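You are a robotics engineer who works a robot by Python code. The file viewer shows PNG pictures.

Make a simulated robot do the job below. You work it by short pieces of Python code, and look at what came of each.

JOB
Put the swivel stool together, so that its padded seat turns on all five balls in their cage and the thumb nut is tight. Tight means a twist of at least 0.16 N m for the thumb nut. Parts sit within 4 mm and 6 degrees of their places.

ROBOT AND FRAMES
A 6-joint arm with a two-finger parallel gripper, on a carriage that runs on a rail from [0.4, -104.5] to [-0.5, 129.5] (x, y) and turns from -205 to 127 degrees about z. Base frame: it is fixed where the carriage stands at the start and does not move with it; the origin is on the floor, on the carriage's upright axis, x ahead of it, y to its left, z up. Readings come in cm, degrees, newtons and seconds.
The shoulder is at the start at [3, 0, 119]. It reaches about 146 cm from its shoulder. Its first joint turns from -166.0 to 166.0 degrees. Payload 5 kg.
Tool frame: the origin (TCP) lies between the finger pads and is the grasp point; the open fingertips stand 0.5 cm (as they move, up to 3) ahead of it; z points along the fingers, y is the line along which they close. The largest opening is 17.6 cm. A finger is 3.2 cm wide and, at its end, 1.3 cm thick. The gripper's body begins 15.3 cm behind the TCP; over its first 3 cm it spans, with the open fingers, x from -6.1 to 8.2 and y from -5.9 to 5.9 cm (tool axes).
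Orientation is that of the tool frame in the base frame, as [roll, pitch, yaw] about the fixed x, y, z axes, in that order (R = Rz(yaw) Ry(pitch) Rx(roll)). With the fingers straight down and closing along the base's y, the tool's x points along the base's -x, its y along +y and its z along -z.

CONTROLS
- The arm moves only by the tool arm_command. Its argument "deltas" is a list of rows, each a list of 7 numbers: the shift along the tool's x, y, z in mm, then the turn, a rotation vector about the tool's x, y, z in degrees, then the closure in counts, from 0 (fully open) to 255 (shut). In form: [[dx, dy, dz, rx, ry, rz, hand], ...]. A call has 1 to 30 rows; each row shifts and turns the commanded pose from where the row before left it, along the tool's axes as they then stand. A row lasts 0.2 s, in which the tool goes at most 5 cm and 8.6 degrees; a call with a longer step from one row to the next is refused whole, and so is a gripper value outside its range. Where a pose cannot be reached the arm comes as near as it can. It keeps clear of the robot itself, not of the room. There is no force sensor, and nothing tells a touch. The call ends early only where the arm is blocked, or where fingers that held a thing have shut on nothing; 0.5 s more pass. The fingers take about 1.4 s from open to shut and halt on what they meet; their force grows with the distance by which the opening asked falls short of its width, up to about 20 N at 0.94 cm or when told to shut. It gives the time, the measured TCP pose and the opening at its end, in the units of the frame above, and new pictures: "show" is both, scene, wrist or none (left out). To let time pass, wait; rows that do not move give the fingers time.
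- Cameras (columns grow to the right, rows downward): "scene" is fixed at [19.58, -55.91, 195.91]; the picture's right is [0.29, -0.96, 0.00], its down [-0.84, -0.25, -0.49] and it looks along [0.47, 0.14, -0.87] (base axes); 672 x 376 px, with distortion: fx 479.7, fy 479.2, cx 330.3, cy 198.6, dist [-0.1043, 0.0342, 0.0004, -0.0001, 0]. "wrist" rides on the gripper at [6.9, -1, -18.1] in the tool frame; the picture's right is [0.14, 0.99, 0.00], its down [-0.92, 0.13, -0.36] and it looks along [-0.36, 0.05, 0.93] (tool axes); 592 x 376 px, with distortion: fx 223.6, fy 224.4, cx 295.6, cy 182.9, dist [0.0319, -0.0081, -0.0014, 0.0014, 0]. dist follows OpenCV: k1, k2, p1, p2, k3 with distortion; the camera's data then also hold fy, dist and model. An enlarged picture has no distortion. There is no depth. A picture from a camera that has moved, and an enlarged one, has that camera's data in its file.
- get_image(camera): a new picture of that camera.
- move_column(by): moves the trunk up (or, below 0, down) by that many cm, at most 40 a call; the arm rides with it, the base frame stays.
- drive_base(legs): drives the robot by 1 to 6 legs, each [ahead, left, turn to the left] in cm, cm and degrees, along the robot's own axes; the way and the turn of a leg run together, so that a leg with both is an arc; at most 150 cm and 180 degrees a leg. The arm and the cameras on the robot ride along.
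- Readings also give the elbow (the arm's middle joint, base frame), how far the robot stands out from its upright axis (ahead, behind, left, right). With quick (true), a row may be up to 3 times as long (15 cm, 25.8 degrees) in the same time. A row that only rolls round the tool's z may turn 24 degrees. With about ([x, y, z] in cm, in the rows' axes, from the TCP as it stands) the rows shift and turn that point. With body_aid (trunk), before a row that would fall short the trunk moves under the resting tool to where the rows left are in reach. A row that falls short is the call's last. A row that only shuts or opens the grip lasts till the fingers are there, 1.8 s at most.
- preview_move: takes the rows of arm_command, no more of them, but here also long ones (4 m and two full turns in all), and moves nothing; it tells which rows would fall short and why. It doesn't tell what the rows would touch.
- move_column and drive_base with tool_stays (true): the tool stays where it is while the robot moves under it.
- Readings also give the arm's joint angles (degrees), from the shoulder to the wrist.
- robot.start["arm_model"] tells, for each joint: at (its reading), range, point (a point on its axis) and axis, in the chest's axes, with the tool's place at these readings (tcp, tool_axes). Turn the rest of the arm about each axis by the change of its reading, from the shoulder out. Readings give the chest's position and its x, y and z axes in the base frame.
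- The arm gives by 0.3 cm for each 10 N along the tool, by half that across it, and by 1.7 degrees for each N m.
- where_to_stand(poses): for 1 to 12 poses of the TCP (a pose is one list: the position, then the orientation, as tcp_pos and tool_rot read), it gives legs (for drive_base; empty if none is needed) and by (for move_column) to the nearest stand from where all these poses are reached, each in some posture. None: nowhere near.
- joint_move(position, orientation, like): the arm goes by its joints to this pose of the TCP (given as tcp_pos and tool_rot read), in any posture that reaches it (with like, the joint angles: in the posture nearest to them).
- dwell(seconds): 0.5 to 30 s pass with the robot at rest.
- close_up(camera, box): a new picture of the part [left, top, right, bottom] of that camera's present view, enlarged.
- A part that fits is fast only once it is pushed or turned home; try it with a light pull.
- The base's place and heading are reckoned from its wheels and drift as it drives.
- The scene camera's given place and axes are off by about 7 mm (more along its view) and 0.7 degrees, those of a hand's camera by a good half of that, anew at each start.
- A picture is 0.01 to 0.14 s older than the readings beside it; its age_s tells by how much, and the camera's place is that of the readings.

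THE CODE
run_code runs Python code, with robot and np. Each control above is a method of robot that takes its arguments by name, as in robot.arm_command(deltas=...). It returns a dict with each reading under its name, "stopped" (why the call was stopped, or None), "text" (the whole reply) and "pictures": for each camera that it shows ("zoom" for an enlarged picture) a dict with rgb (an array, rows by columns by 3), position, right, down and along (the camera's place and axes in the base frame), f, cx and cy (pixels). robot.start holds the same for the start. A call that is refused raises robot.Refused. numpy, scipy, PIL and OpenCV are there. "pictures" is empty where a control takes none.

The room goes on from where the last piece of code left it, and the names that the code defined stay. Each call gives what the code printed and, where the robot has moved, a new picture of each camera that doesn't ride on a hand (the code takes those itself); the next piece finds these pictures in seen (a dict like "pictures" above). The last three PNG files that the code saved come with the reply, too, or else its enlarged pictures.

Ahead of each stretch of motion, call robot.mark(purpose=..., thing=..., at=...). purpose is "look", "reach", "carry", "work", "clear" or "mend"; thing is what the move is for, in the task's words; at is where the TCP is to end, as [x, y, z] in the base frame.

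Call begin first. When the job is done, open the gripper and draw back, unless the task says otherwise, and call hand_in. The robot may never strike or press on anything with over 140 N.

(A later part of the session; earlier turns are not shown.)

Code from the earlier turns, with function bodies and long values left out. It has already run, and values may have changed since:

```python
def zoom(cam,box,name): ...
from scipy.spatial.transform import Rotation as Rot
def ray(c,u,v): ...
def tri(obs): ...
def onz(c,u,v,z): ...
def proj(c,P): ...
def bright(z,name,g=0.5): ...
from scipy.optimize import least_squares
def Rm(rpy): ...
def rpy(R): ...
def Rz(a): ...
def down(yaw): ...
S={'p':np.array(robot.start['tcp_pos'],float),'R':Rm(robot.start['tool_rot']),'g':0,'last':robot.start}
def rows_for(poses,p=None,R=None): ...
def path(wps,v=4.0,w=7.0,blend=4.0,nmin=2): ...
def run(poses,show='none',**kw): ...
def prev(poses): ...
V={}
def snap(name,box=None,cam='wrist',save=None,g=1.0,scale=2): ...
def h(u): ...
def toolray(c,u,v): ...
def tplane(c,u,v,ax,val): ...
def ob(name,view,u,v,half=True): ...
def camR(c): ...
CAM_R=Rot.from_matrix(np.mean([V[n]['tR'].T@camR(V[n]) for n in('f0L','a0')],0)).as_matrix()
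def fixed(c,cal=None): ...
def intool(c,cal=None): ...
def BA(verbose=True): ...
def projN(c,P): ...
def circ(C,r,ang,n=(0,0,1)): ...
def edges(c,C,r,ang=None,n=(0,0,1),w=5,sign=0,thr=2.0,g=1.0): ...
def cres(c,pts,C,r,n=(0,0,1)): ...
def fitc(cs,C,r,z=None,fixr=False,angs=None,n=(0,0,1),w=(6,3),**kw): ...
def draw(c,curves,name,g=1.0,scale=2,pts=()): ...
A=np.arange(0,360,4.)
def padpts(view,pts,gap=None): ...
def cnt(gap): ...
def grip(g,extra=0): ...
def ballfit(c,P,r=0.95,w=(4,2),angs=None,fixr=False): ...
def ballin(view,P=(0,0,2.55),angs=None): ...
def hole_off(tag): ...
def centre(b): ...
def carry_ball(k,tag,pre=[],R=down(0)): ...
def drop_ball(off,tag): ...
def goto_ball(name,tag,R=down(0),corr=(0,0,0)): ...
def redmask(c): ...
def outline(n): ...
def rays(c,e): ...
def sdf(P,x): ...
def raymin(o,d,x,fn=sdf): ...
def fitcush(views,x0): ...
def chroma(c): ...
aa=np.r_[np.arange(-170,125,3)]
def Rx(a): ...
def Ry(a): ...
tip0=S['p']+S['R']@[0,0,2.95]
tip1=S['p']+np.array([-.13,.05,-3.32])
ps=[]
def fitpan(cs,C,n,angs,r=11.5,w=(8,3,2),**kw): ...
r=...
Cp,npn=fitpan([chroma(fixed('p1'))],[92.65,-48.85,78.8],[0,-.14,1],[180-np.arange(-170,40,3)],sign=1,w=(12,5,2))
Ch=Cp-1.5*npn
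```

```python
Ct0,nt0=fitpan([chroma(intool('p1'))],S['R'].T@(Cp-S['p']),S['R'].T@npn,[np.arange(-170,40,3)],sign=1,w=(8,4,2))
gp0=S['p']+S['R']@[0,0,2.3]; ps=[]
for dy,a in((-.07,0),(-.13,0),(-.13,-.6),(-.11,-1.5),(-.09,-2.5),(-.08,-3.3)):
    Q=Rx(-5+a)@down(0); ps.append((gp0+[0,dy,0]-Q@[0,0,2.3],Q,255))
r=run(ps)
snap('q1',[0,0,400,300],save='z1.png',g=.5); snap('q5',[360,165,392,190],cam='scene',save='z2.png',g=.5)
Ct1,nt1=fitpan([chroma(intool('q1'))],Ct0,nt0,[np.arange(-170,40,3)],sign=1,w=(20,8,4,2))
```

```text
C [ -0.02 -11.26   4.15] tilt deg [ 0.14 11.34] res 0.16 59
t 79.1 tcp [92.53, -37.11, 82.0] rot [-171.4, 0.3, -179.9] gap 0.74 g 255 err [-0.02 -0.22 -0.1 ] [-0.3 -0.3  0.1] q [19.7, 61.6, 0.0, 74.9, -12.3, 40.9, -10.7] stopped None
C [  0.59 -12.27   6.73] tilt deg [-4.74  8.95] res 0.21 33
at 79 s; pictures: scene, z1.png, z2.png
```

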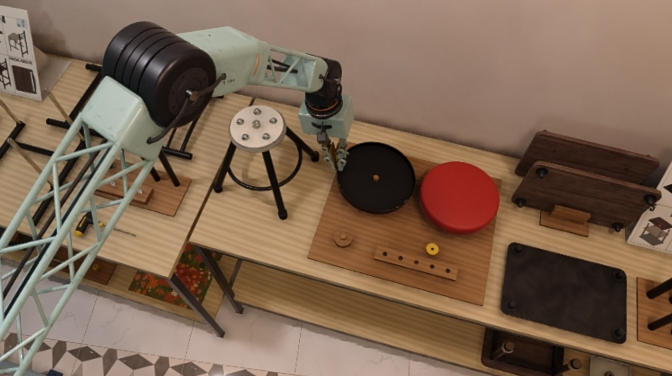

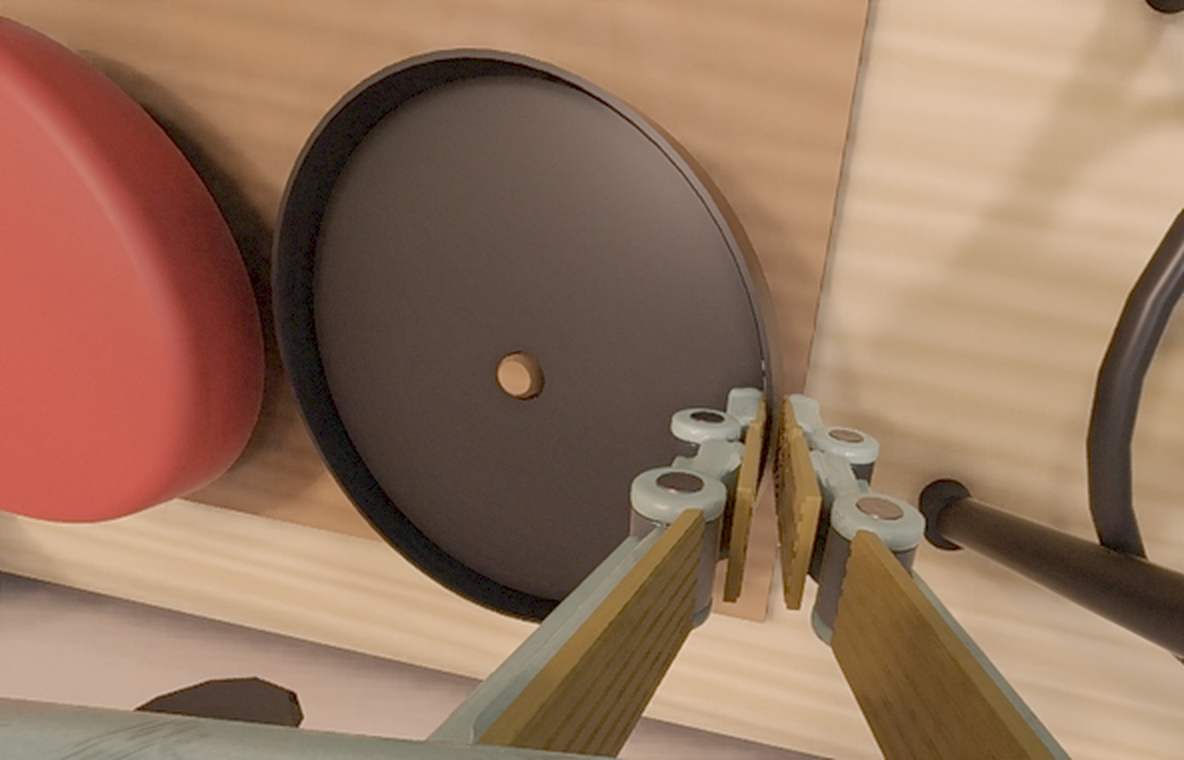

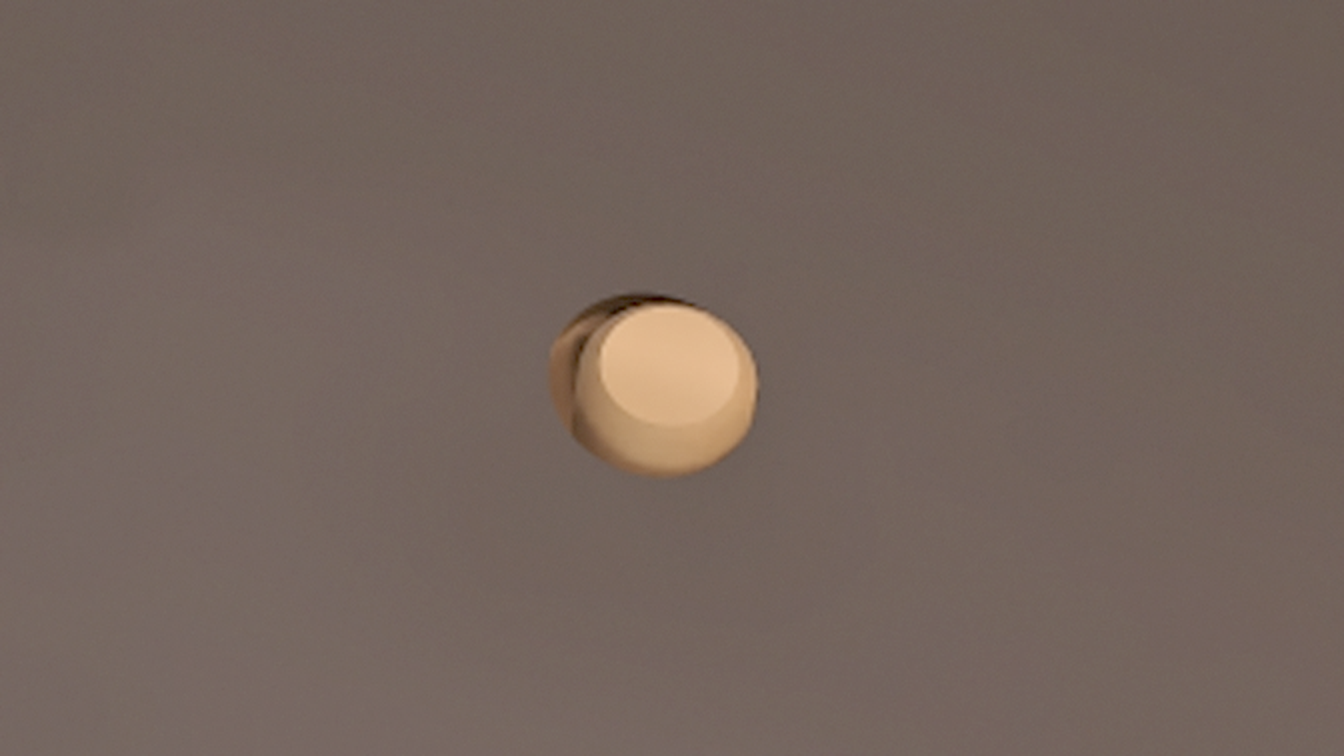

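```python
def totool(view,P):
    c=fixed(view); t=intool(view); Rw=camR(c)@camR(t).T; return Rw.T@(np.array(P)-c['position'])+t['position']
for nm,a,b in(('k1-',(259,291),(864,467)),('k1+',(921,381),(605,405)),('k2-',(133,536),(839,307)),('k2+',(1070,657),(561,242))):
    P,e=tri([(fixed('mb'),h(a[0]),h(a[1])),(fixed('ms'),h(b[0]),h(b[1]))]); print(nm,totool('mb',P),np.round(e,2))
c=intool('mb')
for nm,u,v,x in(('k1 outer',1046,425,1.7),('k1 inner',788,385,1.7),('tip outer',806,262,1.3),('k2- inner',308,575,1.7)):
    o,d=ray(c,h(u),h(v)); print(nm,o+d*(x-o[0])/d[0])
c=intool('m6')
for nm,u,v,x in(('k2 outer',729,418,1.7),('base pivot cap',160,556,2.1),('prox outer',868,640,1.4),('prox outer2',722,455,1.4)):
    o,d=ray(c,h(u),h(v)); print(nm,o+d*(x-o[0])/d[0])
AM=robot.start['arm_model']; CH=np.array([0,0,118.95])
def FK(q,pts=False):
    R=np.eye(3); t=np.zeros(3); J=[]
    for i in range(7):
        a=np.array(AM['axis'][i]); p=np.array(AM['point'][i]); J.append(R@p+t+CH)
        if not a.any(): continue
        Q=Rot.from_rotvec(a/np.linalg.norm(a)*np.radians(q[i]-AM['at'][i])).as_matrix()
        t=t+R@(p-Q@p); R=R@Q
    out=(R@np.array(AM['tcp'])+t+CH,R@np.array(AM['tool_axes']).T)
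    return out+(np.array(J),) if pts else out
def IK(p,R,q0):
    idx=[0,1,3,4,5,6]; q=np.array(q0,float)
    def f(x):
        q[idx]=x; a,b=FK(q); return np.r_[a-p,30*Rot.from_matrix(b@R.T).as_rotvec()]
    s=least_squares(f,q[idx].copy()); q[idx]=s.x; return q.copy(),s.cost
print(FK(S['last']['joint angles'])[0],S['last']['tcp_pos'],S['last']['chest position'])
def side(head,tilt,opt):
    R0=np.array([[0,1,0],[0,0,1],[1,0,0]],float).T if opt==1 else np.array([[0,-1,0],[0,0,-1],[1,0,0]],float).T
    return Rz(head)@Ry(tilt)@R0
def joints(ps,every=3,q=None):
    q=np.array(S['last']['joint angles'],float) if q is None else q; mx=0
    for i,(p,R,g) in enumerate(ps):
        q2,c=IK(np.array(p),R,q); mx=max(mx,np.abs(q2-q).max()); q=q2
        if i%every==0 or i==len(ps)-1: print(i,np.array(p),q.round(0),round(c,3))
    print('max step',mx); return q
for opt in(1,2):
    print('opt',opt)
    joints(path([([92,-38,87],down(0),200),([78,-49,86],side(5.5,25,opt),200),([81,-49.7,78],side(5.5,12,opt),200),([76,-48,102],side(5.5,0,opt),200),([76,-20,102],side(15,0,opt),200)]),4)
```

```text
k1- [ 1.56 -2.71 -1.13] [0. 0.]
k1+ [ 1.49  2.75 -0.98] [0.04 0.04]
k2- [ 1.53 -2.8  -6.14] [0.04 0.04]
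k2+ [ 1.24  3.04 -5.59] [0.06 0.06]
k1 outer [ 1.7   3.53 -2.28]
k1 inner [ 1.7   1.52 -2.15]
tip outer [1.3  2.29 3.15]
k2- inner [ 1.7  -1.71 -6.83]
k2 outer [ 1.7   3.52 -7.26]
base pivot cap [  2.1   -5.64 -14.05]
prox outer [  1.4    3.85 -13.55]
prox outer2 [ 1.4   2.98 -8.79]
[ 92.57 -37.01  81.95] [92.53, -37.11, 82.0] [0.03, -0.02, 118.86]
opt 1
0 [ 92.41 -37.18  83.36] [ 21.  61.   0.  74.  -8.  43. -15.] 0.0
4 [ 89.48 -39.98  86.82] [ 29.  57.   0.  80.  19.  40. -29.] 0.0
8 [ 85.76 -42.9   86.55] [ 37.  55.   0.  92.  58.  34. -52.] 0.0
12 [ 82.03 -45.83  86.29] [ 44.  57.   0. 103.  96.  42. -76.] 0.0
16 [ 78.58 -48.71  85.61] [ 49.  61.   0. 112. 121.  60. -84.] 0.0
20 [ 79.83 -49.3   83.6 ] [ 50.  71.   0. 108. 124.  80. -89.] 0.0
24 [ 76.66 -48.19  98.81] [ 52.  61.   0. 117. 123.  87. -88.] 0.0
28 [ 76.   -35.61 102.  ] [ 46.  58.   0. 127. 124.  93. -95.] 0.0
32 [ 76.  -21.3 102. ] [  36.   59.    0.  136.  128.   99. -101.] 0.0
33 [ 76. -20. 102.] [  35.   59.    0.  136.  129.  100. -102.] 0.0
max step 10.790152737970018
opt 2
0 [ 92.41 -37.18  83.37] [ 21.  61.   0.  74.  -8.  43. -15.] 0.0
4 [ 89.65 -39.85  86.83] [ 24.  54.   0.  87.  -5.  27. -34.] 0.0
8 [ 86.18 -42.58  86.58] [ 28.  51.   0. 104. -19.  -5. -44.] 0.0
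12 [ 82.71 -45.3   86.34] [ 35.  53.   0. 115. -29. -35. -63.] 0.0
16 [ 79.24 -48.03  86.09] [ 46.  59.   0. 115. -49. -56. -79.] 0.0
20 [ 80.48 -49.54  80.22] [ 50.  73.   0. 105. -55. -78. -89.] 0.0
24 [ 77.49 -48.51  94.83] [ 51.  64.   0. 115. -57. -85. -88.] 0.0
28 [ 76.   -39.63 102.  ] [ 48.  58.   0. 124. -56. -92. -92.] 0.0
32 [ 76.   -23.93 102.  ] [  38.   59.    0.  134.  -52.  -98. -100.] 0.0
34 [ 76. -20. 102.] [  35.   59.    0.  136.  -51. -100. -102.] 0.0
max step 12.293229680157594
at 79 s; pictures: none, as the robot has not moved
```

```python
def tipz(gap): return 3.0-(11-np.sqrt(11**2-(gap/2-1.9)**2))
def hand_pts(gap):
    P=[];L=[]; dz=tipz(gap)-2.95
    for s in(-1,1):
        for x in(-1.6,0,1.6):
            for z in np.linspace(-1.2,2.95,8):
                for y in(0,1.33): P.append([x,s*(gap/2+y),z+dz]);L.append('tip%+d'%s)
            for a in np.arange(0,360,20.):
                ca,sa=np.cos(np.radians(a)),np.sin(np.radians(a))
                P.append([x,s*(gap/2+1.68+1.03*ca),-1.55+dz+1.03*sa]);L.append('k1%+d'%s)
                P.append([x,s*(gap/2+1.8+1.08*ca),-6.4+dz+1.08*sa]);L.append('k2%+d'%s)
            for u in np.linspace(0,1,6):
                P.append([x,s*(gap/2+2.65+.15*u),-1.55-4.85*u+dz]);L.append('mid%+d'%s)
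                P.append([x,s*(gap/2+.15+.2*u),-1.55-4.85*u+dz]);L.append('midpad%+d'%s)
                P.append([x,s*((gap/2+2.85)*(1-u)+5.7*u),(-6.4+dz)*(1-u)-15.3*u]);L.append('prox%+d'%s)
    for x in np.linspace(-6.1,8.2,9):
        for y in np.linspace(-5.9,5.9,7):
            for z in(-15.3,-18,-21,-24,-27): P.append([x,y,z]);L.append('body')
    for y in(-3,1):
        for z in(-17.5,-22): P.append([10,y,z]);L.append('cam')
    for a in np.arange(0,360,30.):
        for z in(-30,-34,-39): P.append([6.5*np.cos(np.radians(a)),6.5*np.sin(np.radians(a)),z]);L.append('wrist')
    return np.array(P),L
def sbox(P,lo,hi):
    lo=np.array(lo);hi=np.array(hi); q=np.abs(P-(lo+hi)/2)-(hi-lo)/2; return np.linalg.norm(np.maximum(q,0),axis=1)+np.minimum(q.max(1),0)
def scyl(P,c,r,z0,z1,r0=-99):
    rho=np.hypot(P[:,0]-c[0],P[:,1]-c[1]); q=np.c_[np.maximum(rho-r,r0-rho),np.maximum(P[:,2]-z1,z0-P[:,2])]; return np.linalg.norm(np.maximum(q,0),axis=1)+np.minimum(q.max(1),0)
def scap(P,a,b,r):
    a=np.array(a,float);b=np.array(b,float); t=np.clip((P-a)@(b-a)/((b-a)@(b-a)),0,1); return np.linalg.norm(P-a-t[:,None]*(b-a),axis=1)-r
AX=np.array([87.17,-17.0]); PC=np.array([92.72,-48.62])
OBS={'table':lambda P:sbox(P,[59,-200,70],[115,100,73.63]),'board':lambda P:sbox(P,[64.85,-84.5,73],[104.7,-36.7,74.58]),
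'rack':lambda P:sbox(P,[69.3,-76.25,74],[73.35,-54.05,75.6]),'nut':lambda P:scyl(P,[76.2,-68.6],1.8,74,76),
'cagestand':lambda P:np.minimum(scyl(P,[72.68,-44.6],2.55,74,75.95),scyl(P,[72.68,-44.6],1,74,77.05)),
'cushion':lambda P:scyl(P,[92.65,-72.55],11,76.85,80.5),
'pan':lambda P:np.minimum(scyl(P,PC,11.5,76.7,77.05),scyl(P,PC,11.5,76.7,78.55,11.15)),
'plate':lambda P:np.minimum(scyl(P,AX,7.5,95.5,96.27),scyl(P,AX,6.8,96,97.2)),'balls':lambda P:np.minimum(scyl(P,AX,5.5,96,98.17),scyl(P,AX,1,96,99.25)),
'legs':lambda P:np.min([scap(P,[*f,74],[*(AX+(np.array(f)-AX)*.3),95.5],1.4) for f in([75.3,-26.1],[96.5,-29],[99.3,-7.7],[78.1,-4.9])],0),
'tray':lambda P:sbox(P,[61,-125,73],[83,-88,77.5]),'wall':lambda P:112-P[:,0]}
def clear(ps,skip=(),extra=None,lim=2.0):
    best={}
    for i,(p,R,g) in enumerate(ps):
        gap=max(17.6*(1-g/255),MINGAP[0]); P,L=hand_pts(gap)
        if extra is not None: P=np.vstack([P,extra]); L=L+['held']*len(extra)
        W=np.array(p)+P@R.T
        for k,f in OBS.items():
            if k in skip: continue
            d=f(W); j=d.argmin()
            if k not in best or d[j]<best[k][0]: best[k]=(round(float(d[j]),2),i,L[j])
    print({k:v for k,v in best.items() if v[0]<lim})
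MINGAP=[0]
# pan's bottom edge
for n,an_ in(('b6',np.arange(130,215,2)),('k3',np.arange(192,235,1.5)),('j3',np.arange(195,240,1.5)),('a5',np.arange(130,230,2))):
    c=fixed(n); e=edges(c,[*PC,76.7],11.47,an_,w=5,g=.5,thr=1)
    s=least_squares(lambda z:cres(c,e,np.r_[PC,z],11.47),[76.7],loss='cauchy',f_scale=.5); print(n,s.x,len(e),np.median(abs(s.fun)).round(2))
draw(fixed('b6'),[circ([*PC,78.5],11.47,A),circ([*PC,76.7],11.47,A)],'z1.png',.45)
draw(fixed('j3'),[circ([*PC,78.5],11.47,A),circ([*PC,76.7],11.47,A)],'z2.png',.45)
```

```text
b6 [76.65] 40 0.19
k3 [76.73] 23 0.38
j3 [76.68] 30 0.62
a5 [76.57] 48 0.11
at 79 s; pictures: z1.png, z2.png
```

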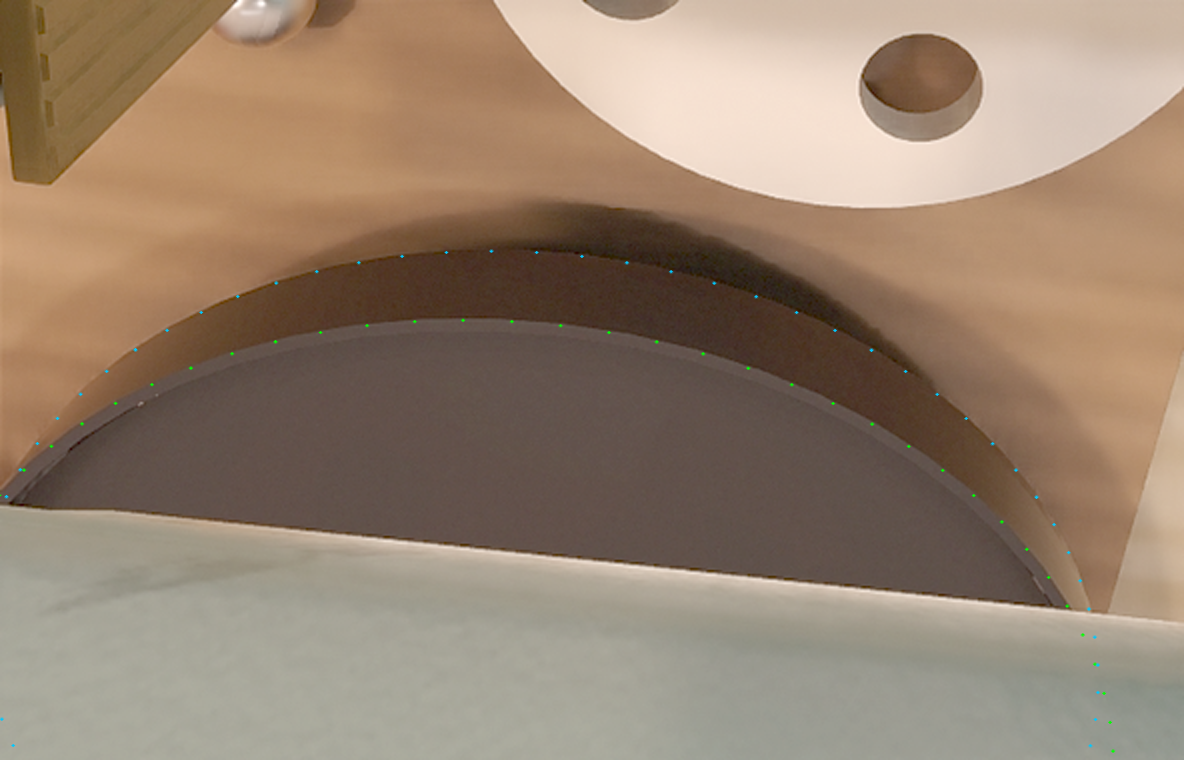

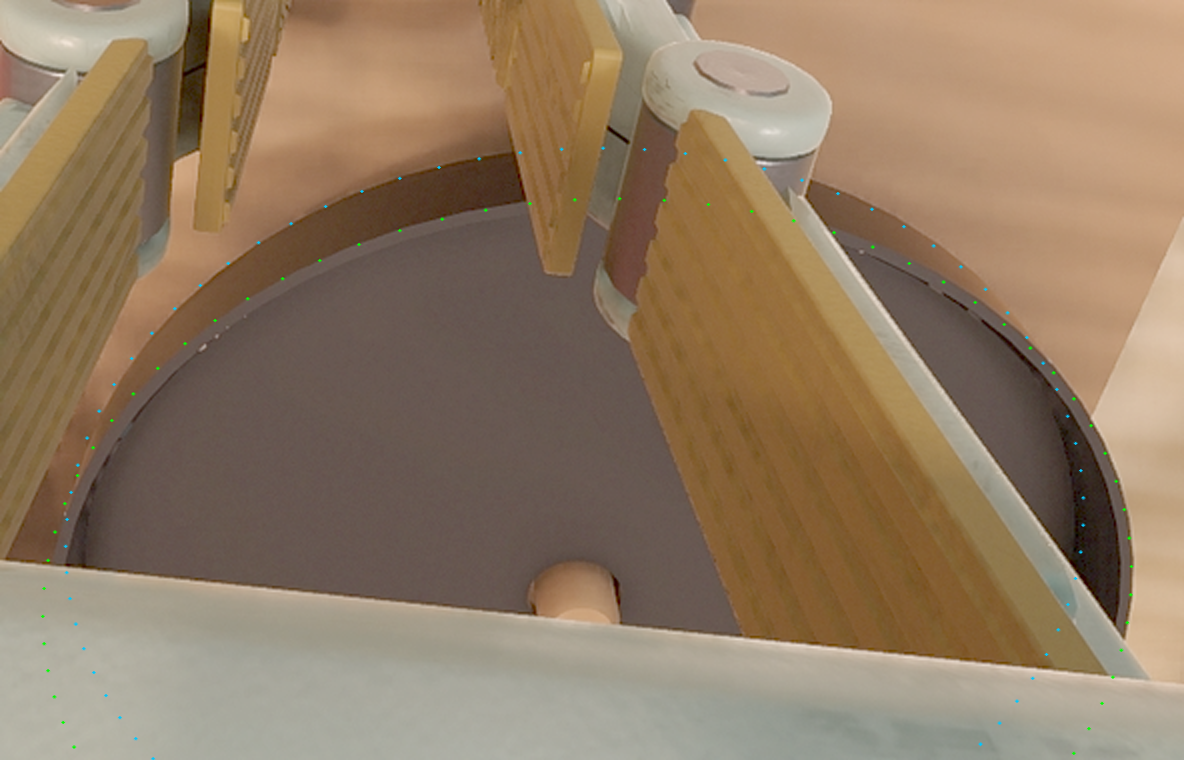

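```python
def edgepose(C,Rr,head,tilt,s,zT,gap,g=None,lat=0):
    Q=side(head,tilt,1); u=np.array([np.cos(np.radians(head)),np.sin(np.radians(head))]); v=np.array([-u[1],u[0]])
    Tp=np.r_[np.array(C[:2])-u*(Rr-s)+v*lat,zT]
    return (Tp-Q@[0,-gap/2,tipz(gap)],Q,cnt(gap) if g is None else g)
def chain(first,wps,**kw):
    sv=(S['p'],S['R'],S['g']); S['p'],S['R'],S['g']=np.array(first[-1][0],float),first[-1][1],first[-1][2]
    out=first+path(wps,**kw); S['p'],S['R'],S['g']=sv; return out
setdown=[]
for dz,dy,a in((-.2,-.08,-7.3),(-.7,-.06,-6),(-1.3,-.04,-4.5),(-1.7,-.02,-3.5),(-1.87,0,-3)):
    Q=Rx(a)@down(0); setdown.append((gp0+[0,dy,dz]-Q@[0,0,2.3],Q,255))
setdown.append((setdown[-1][0],Q,cnt(2.6)))
HD=5.5
pre=edgepose(PC,11.5,HD,18,-1.5,76.6,4.5)
ps=chain(setdown,[(setdown[-1][0]+[0,0,6],Q,cnt(2.8)),(pre[0]+[-1.5,0,7],side(HD,28,1),cnt(4.5)),pre],v=3,w=7,blend=4)
print(len(ps)); clear(ps[6:]); joints(ps,4)
scoop=[edgepose(PC,11.5,HD,t,s,z,g) for t,s,z,g in((18,-.8,76.25,4.5),(18,.2,76.12,4.5),(18,1.3,76.12,4.3),(17,2.2,76.3,4.0),(14.5,2.9,76.7,3.6),(11.5,3.35,77.2,3.2),(8.8,3.55,77.7,2.8),(7.2,3.6,78.0,2.5))]
clear(scoop,skip=('pan',))
prev(ps[:30])
```

```text
28
{'table': (1.71, 21, 'tip-1'), 'board': (0.76, 21, 'tip-1'), 'rack': (1.96, 21, 'mid-1'), 'cagestand': (1.79, 21, 'mid-1'), 'pan': (0.87, 0, 'tip-1')}
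0 [ 92.55 -36.93  81.91] [ 20.  62.   0.  74. -10.  42. -13.] 0.0
4 [ 92.55 -37.02  80.25] [ 22.  63.   0.  72.  -4.  43. -19.] 0.0
8 [ 92.32 -37.21  85.36] [ 22.  60.   0.  73.  -4.  46. -19.] 0.0
12 [ 88.39 -40.33  86.36] [ 30.  56.   0.  84.  24.  35. -30.] 0.0
16 [ 84.13 -43.72  86.47] [ 38.  55.   0.  96.  66.  32. -57.] 0.0
20 [ 79.86 -47.11  86.57] [ 46.  56.   0. 106. 102.  43. -78.] 0.0
24 [ 76.63 -49.98  84.94] [ 50.  62.   0. 112. 122.  61. -84.] 0.0
27 [ 77.64 -50.07  79.67] [ 51.  70.   0. 108. 123.  71. -89.] 0.0
max step 11.004059147744414
{'table': (1.23, 1, 'tip-1'), 'board': (0.28, 1, 'tip-1'), 'rack': (1.7, 7, 'prox-1'), 'cagestand': (1.78, 0, 'mid-1')}
every row is in reach
at 79 s; pictures: scene
```

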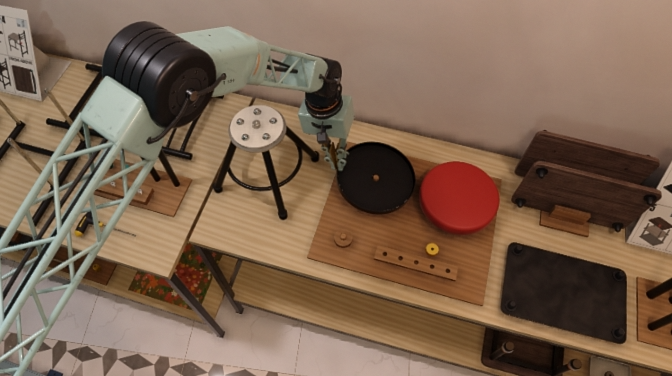

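```python
robot.mark(purpose='mend',thing='seat pan',at=list(map(float,setdown[-1][0])))
r=run(ps[:6])
if not r['stopped']:
    robot.mark(purpose='reach',thing='seat pan',at=list(map(float,scoop[-1][0])))
    r=run(ps[6:])
snap('r0',save='w.png',g=.7); snap('r1',[225,110,375,230],save='z1.png',g=.6); snap('rs',[315,135,445,285],cam='scene',save='z2.png',g=.7)
```

```text
t 80.7 tcp [92.63, -37.05, 80.18] rot [-177.0, 0.1, -179.9] gap 2.61 g 217 err [ 0.08 -0.03 -0.07] [ 0.  -0.1  0.1] q [21.5, 63.5, 0.0, 72.1, -4.1, 43.3, -18.7] stopped None
t 85.6 tcp [77.57, -50.22, 79.68] rot [107.8, 0.0, 95.3] gap 4.61 g 190 err [-0.07 -0.15  0.01] [ 0.02 -0.2  -0.2 ] q [51.0, 70.2, 0.0, 108.2, 123.2, 71.2, -88.6] stopped None
at 86 s; pictures: scene, w.png, z1.png, z2.png
```

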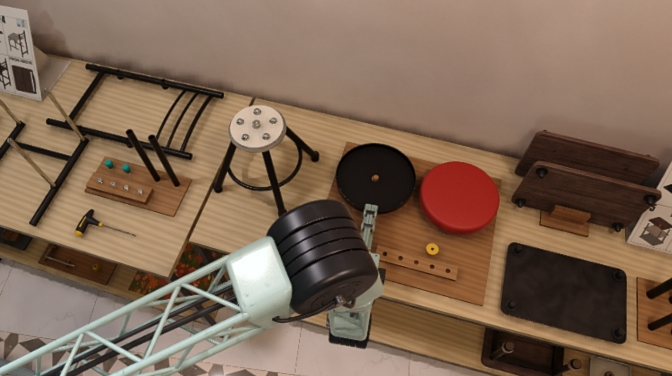

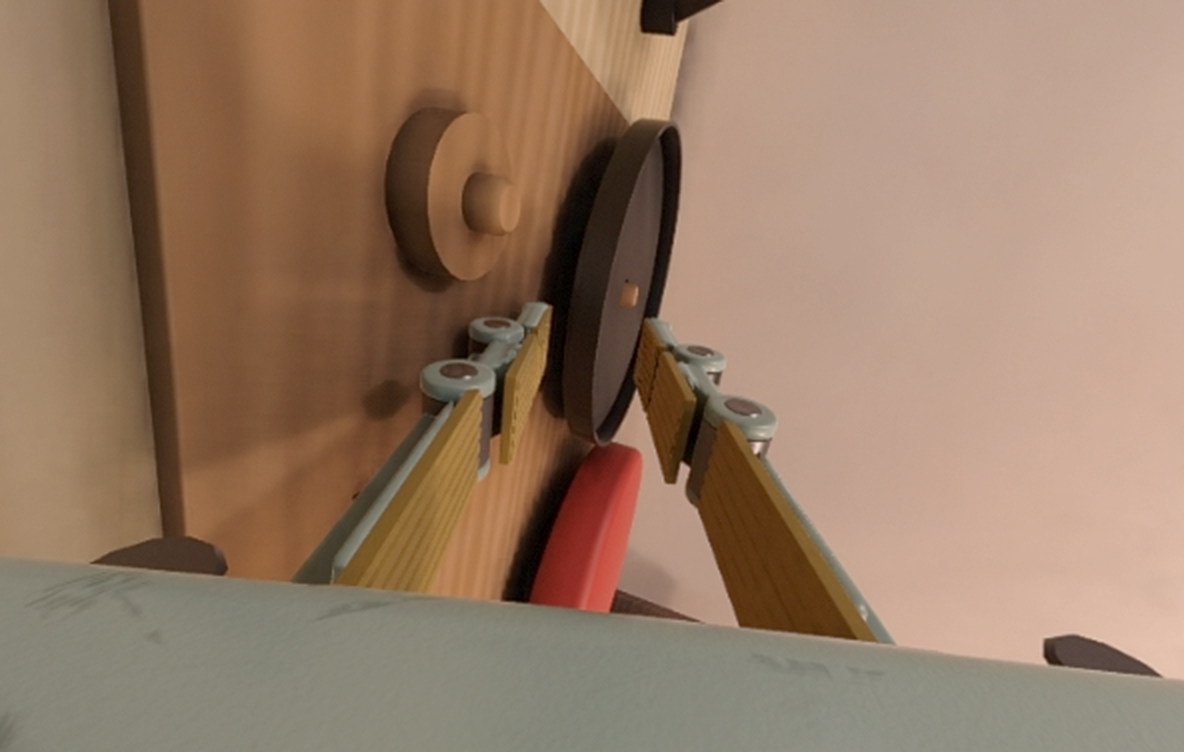

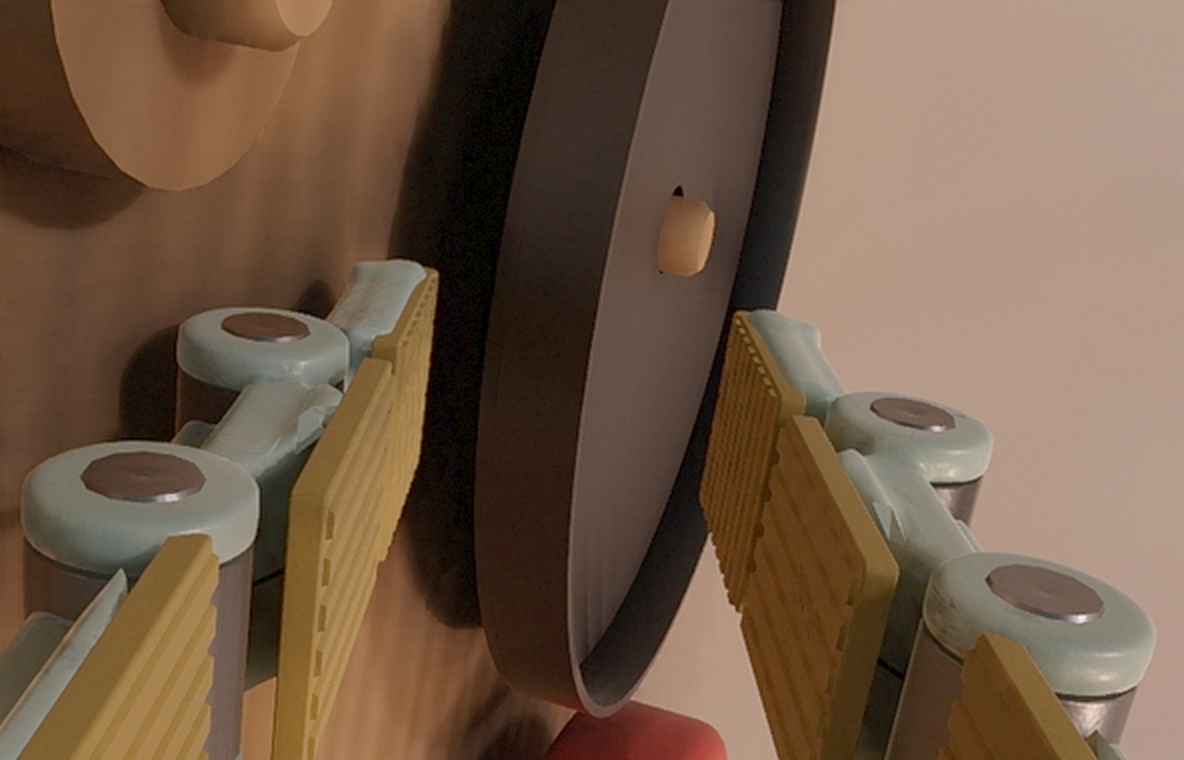

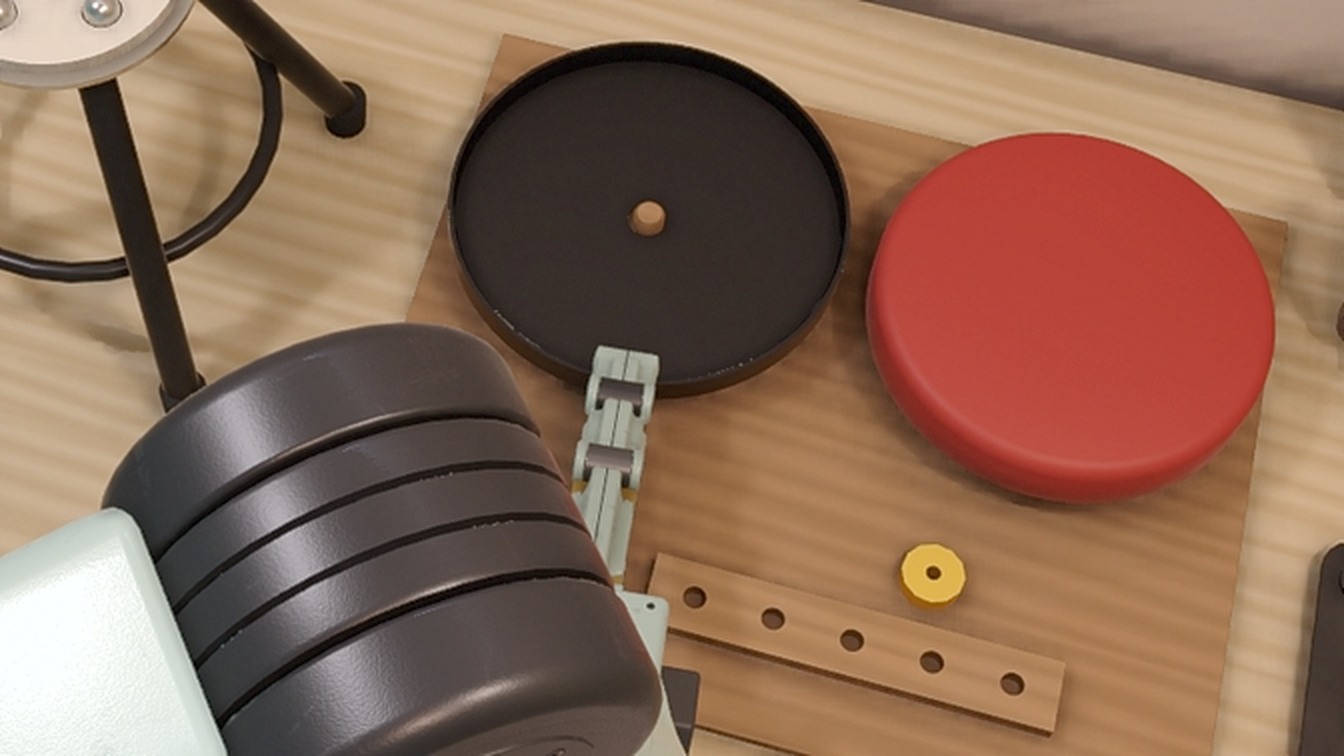

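```python
def cmdcam(view):
    c=intool(view); v=V[view]; d=dict(c); d['position']=v['cp']+v['cR']@c['position']; d['right'],d['down'],d['along']=(v['cR']@camR(c)).T; return d
snap('r2',[180,45,400,235]); snap('r3',[230,210,350,315],save='z3.png',g=.6)
for nm,c in(('meas',fixed('r2')),('cmd',cmdcam('r2'))):
    for z0,an_ in((76.62,np.r_[np.arange(95,140,2),np.arange(195,240,2)]),(78.5,np.arange(110,240,3))):
        e=edges(c,[*PC,z0],11.49,an_,w=5,g=.5,thr=1)
        s=least_squares(lambda z:[np.min(np.linalg.norm(projN(c,circ(np.r_[PC,z],11.49,np.arange(60,280,.1)))-q,axis=1)) for q in e],[z0],loss='cauchy',f_scale=.5); print(nm,z0,s.x,len(e),np.median(abs(s.fun)).round(2))
c=cmdcam('r2')
draw(c,[circ([*PC,78.5],11.49,A),circ([*PC,76.62],11.49,A),circ([72.68,-44.6,74.57],2.5,A),circ([72.68,-44.6,75.9],2.5,A)],'z1.png',.5)
draw(cmdcam('r3'),[circ([92.65,-72.55,76.9],10.95,A),circ([92.65,-72.55,80.43],10.4,A)],'z2.png',.5)
```

```text
meas 76.62 [77.01] 16 0.12
meas 78.5 [78.78] 20 0.2
cmd 76.62 [76.79] 23 0.91
cmd 78.5 [78.69] 43 0.62
at 86 s; pictures: z3.png, z1.png, z2.png
```

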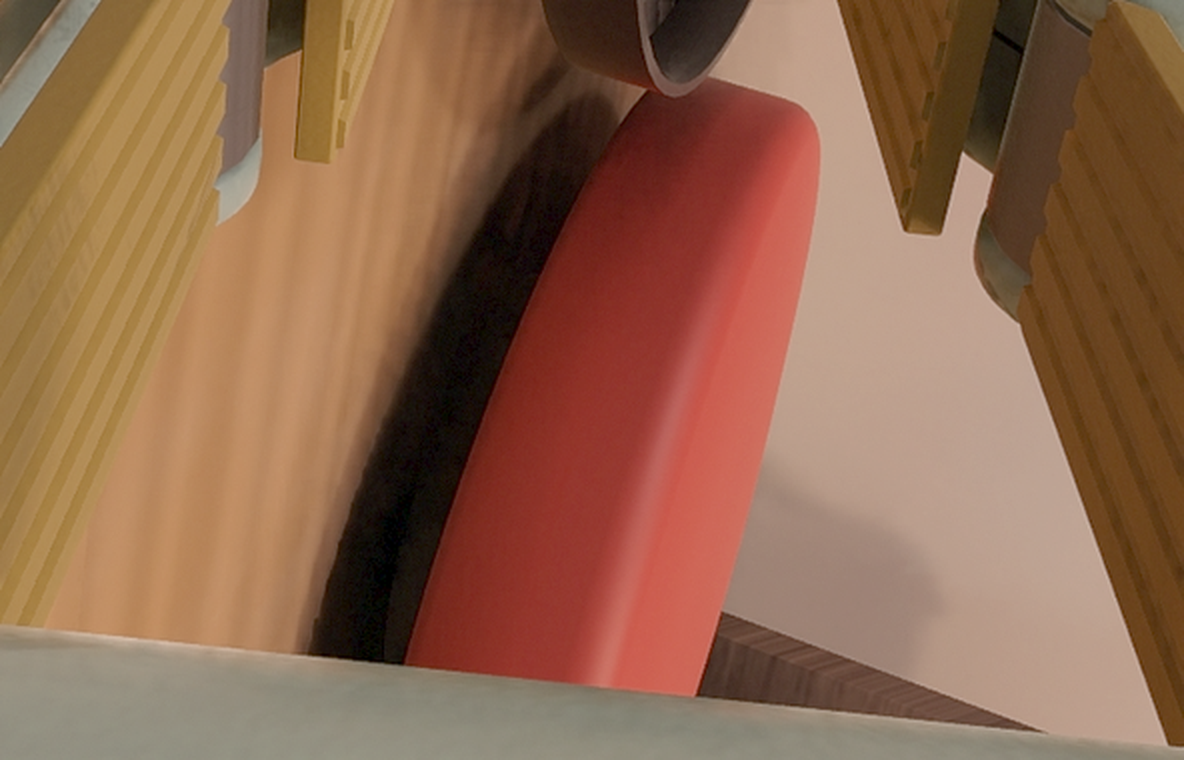

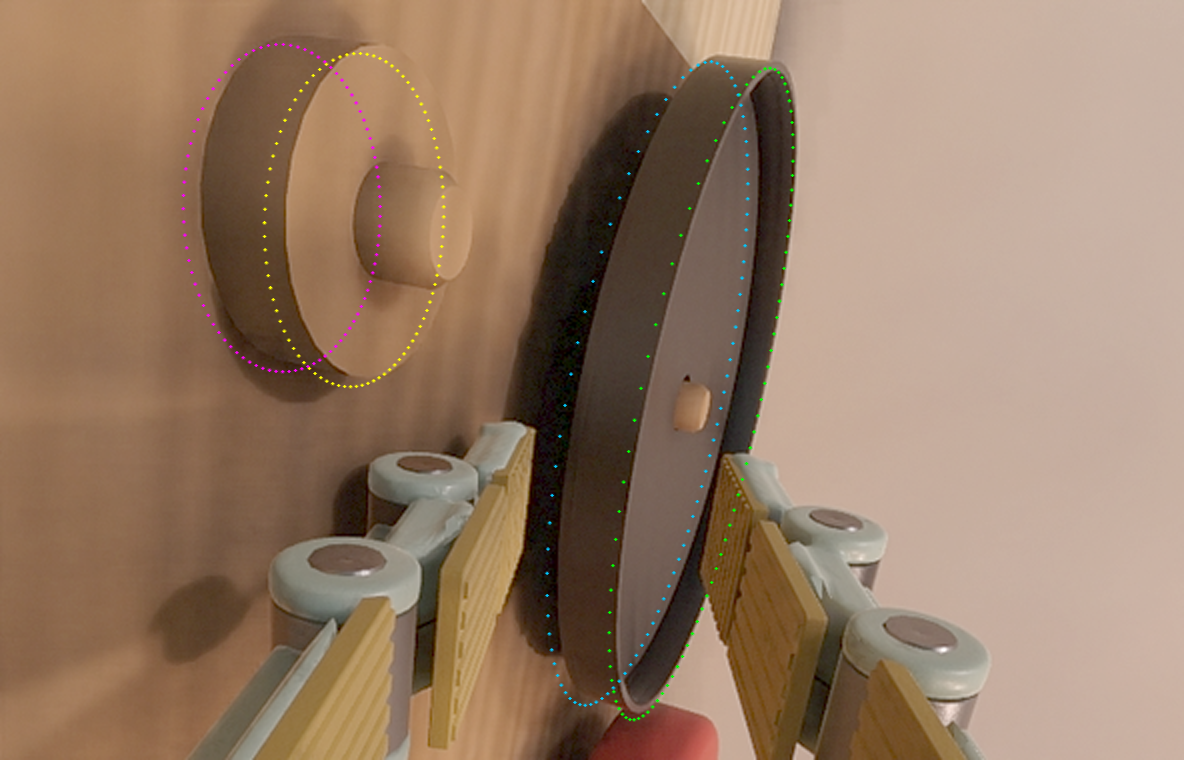

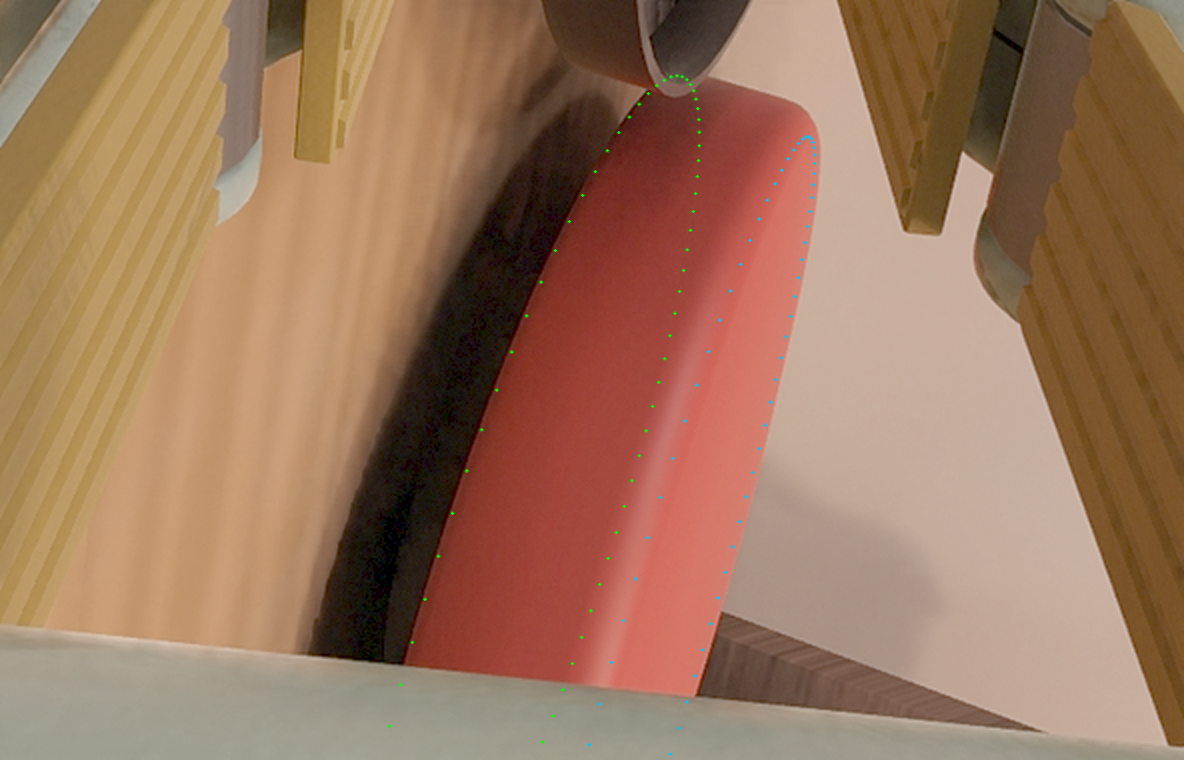

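```python
def moved(c,x,piv):
    Q=Rot.from_rotvec(x[3:6],degrees=True).as_matrix(); d=dict(c); d['position']=piv+Q@(c['position']-piv)+x[:3]; d['right'],d['down'],d['along']=(Q@camR(c)).T; return d
def cdist(c,P,pts):
    q=projN(c,P); out=[]
    for p in pts:
        i=np.linalg.norm(q-p,axis=1).argmin(); i=min(max(i,1),len(q)-2); t=q[i+1]-q[i-1]; t/=np.linalg.norm(t); out.append((p-q[i])@[t[1],-t[0]])
    return np.array(out)
Cn,_=fitpan([chroma(fixed('rs'))],[*PC,78.5],[0,0,1],[np.arange(-85,85,3)],sign=1,w=(3,2))
print(fitc([fixed('rs')],[*PC,78.5],11.49,z=78.5,fixr=True,angs=[np.arange(-85,85,3)],sign=1,w=(3,2)),fitc([fixed('zp')],[*PC,78.5],11.49,z=78.5,fixr=True,angs=[np.arange(-85,85,3)],sign=1,w=(3,2)))
print('stand',fitc([fixed('h2'),fixed('d4')],[72.68,-44.6,75.9],2.5,w=(5,2),thr=1))
c0=cmdcam('r2'); piv=S['p']+S['R']@[0,-2.25,3]
AF=np.arange(0,360,.25); PC2=PC+[0,.06]
feats=[([*PC2,78.5],11.49,np.r_[np.arange(-5,70,4),np.arange(110,245,4)]),([*PC2,76.62],11.49,np.r_[np.arange(95,140,3),np.arange(190,245,3)]),([72.68,-44.6,75.9],2.5,np.arange(100,290,6)),([72.68,-44.6,74.57],2.5,np.arange(110,230,6)),([72.69,-44.6,77.0],.72,np.arange(0,360,20))]
x=np.array([0,0,-.27,0,0,0.])
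for ww in(6,4,2):
    c=moved(c0,x,piv); E=[edges(c,C,r_,a,w=ww,g=.5,thr=1) for C,r_,a in feats]
    s=least_squares(lambda x:np.concatenate([cdist(moved(c0,x,piv),circ(C,r_,AF),e) for (C,r_,a),e in zip(feats,E)]+[x[3:]*3]),x,loss='soft_l1',f_scale=.5); x=s.x; print(x,np.median(abs(s.fun)))
draw(moved(c0,x,piv),[circ(C,r_,A) for C,r_,a in feats]+[np.c_[np.full(60,64.88),np.linspace(-60,-38,60),np.full(60,74.57)]],'z1.png',.5)
XR=x
```

```text
C [ 94.12 -48.41  77.1 ] tilt deg [ 3.66 -0.63] res 0.16 57
(array([ 92.76, -48.47,  78.5 ,  11.49]), 0.08, 55) (array([ 92.7 , -48.6 ,  78.5 ,  11.49]), 0.11, 57)
stand (array([ 72.63, -44.52,  76.11,   2.5 ]), 0.18, 177)
[ 0.   -0.17 -0.23 -0.17 -0.51 -0.16] 0.7986871149130479
[-0.08 -0.18 -0.2  -0.07 -0.41 -0.04] 0.5862498633632716
[-0.12 -0.18 -0.17  0.   -0.33  0.02] 0.3370740795905151
at 86 s; pictures: z1.png
```

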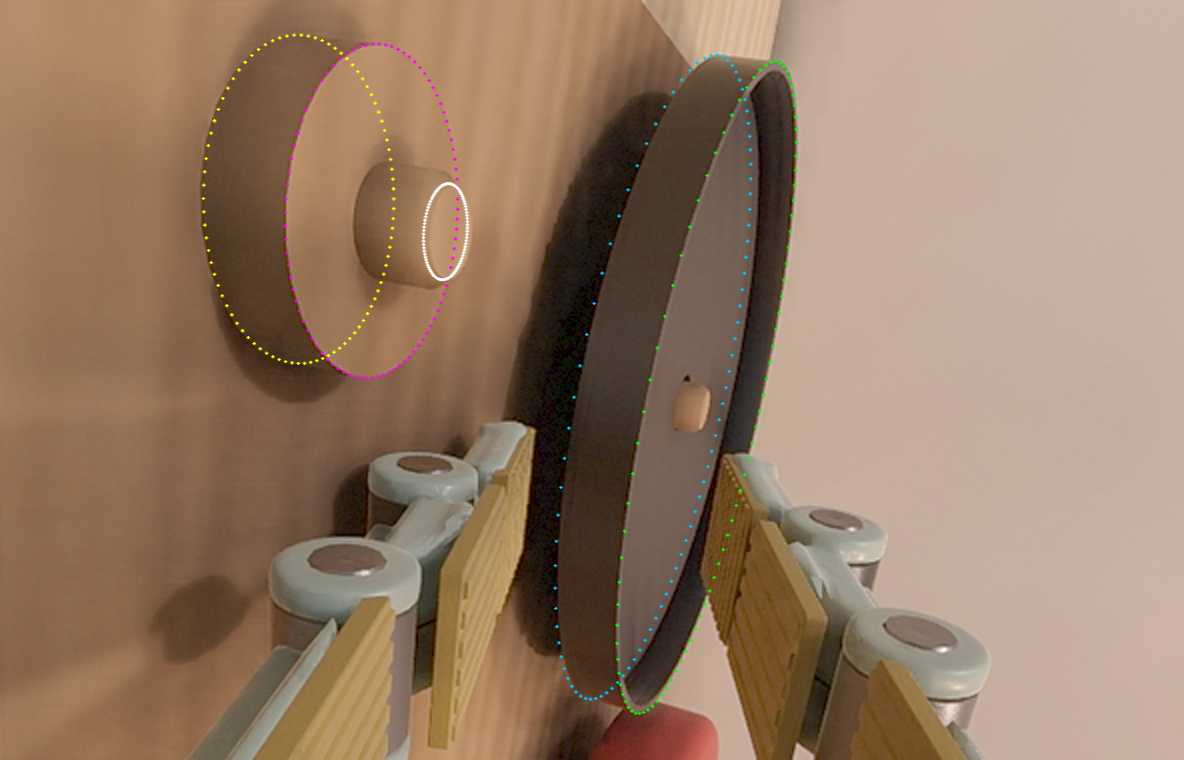

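```python
OFF=np.array([.15,.3,.22])
sc=[(p+OFF,Q,g) for p,Q,g in scoop]
pe=edgepose(PC,11.5,HD,7.2,3.55,78.15,2.0); sc.append((pe[0]+OFF,pe[1],cnt(2.0))); sc.append((pe[0]+OFF,pe[1],255))
r=run(sc)
snap('t0',save='w.png',g=.7); snap('t1',[225,110,375,230],save='z1.png',g=.6); snap('t2',[180,15,400,260]); snap('ts',[325,135,425,225],cam='scene',save='z2.png',g=.6)
```

```text
t 88.1 tcp [82.2, -49.47, 79.46] rot [97.6, 0.0, 95.4] gap 1.63 g 255 err [ 0.04 -0.12 -0.27] [-0.04  0.4  -0.1 ] q [48.7, 75.5, 0.0, 102.6, 125.6, 81.2, -88.3] stopped None
at 88 s; pictures: scene, w.png, z1.png, z2.png
```

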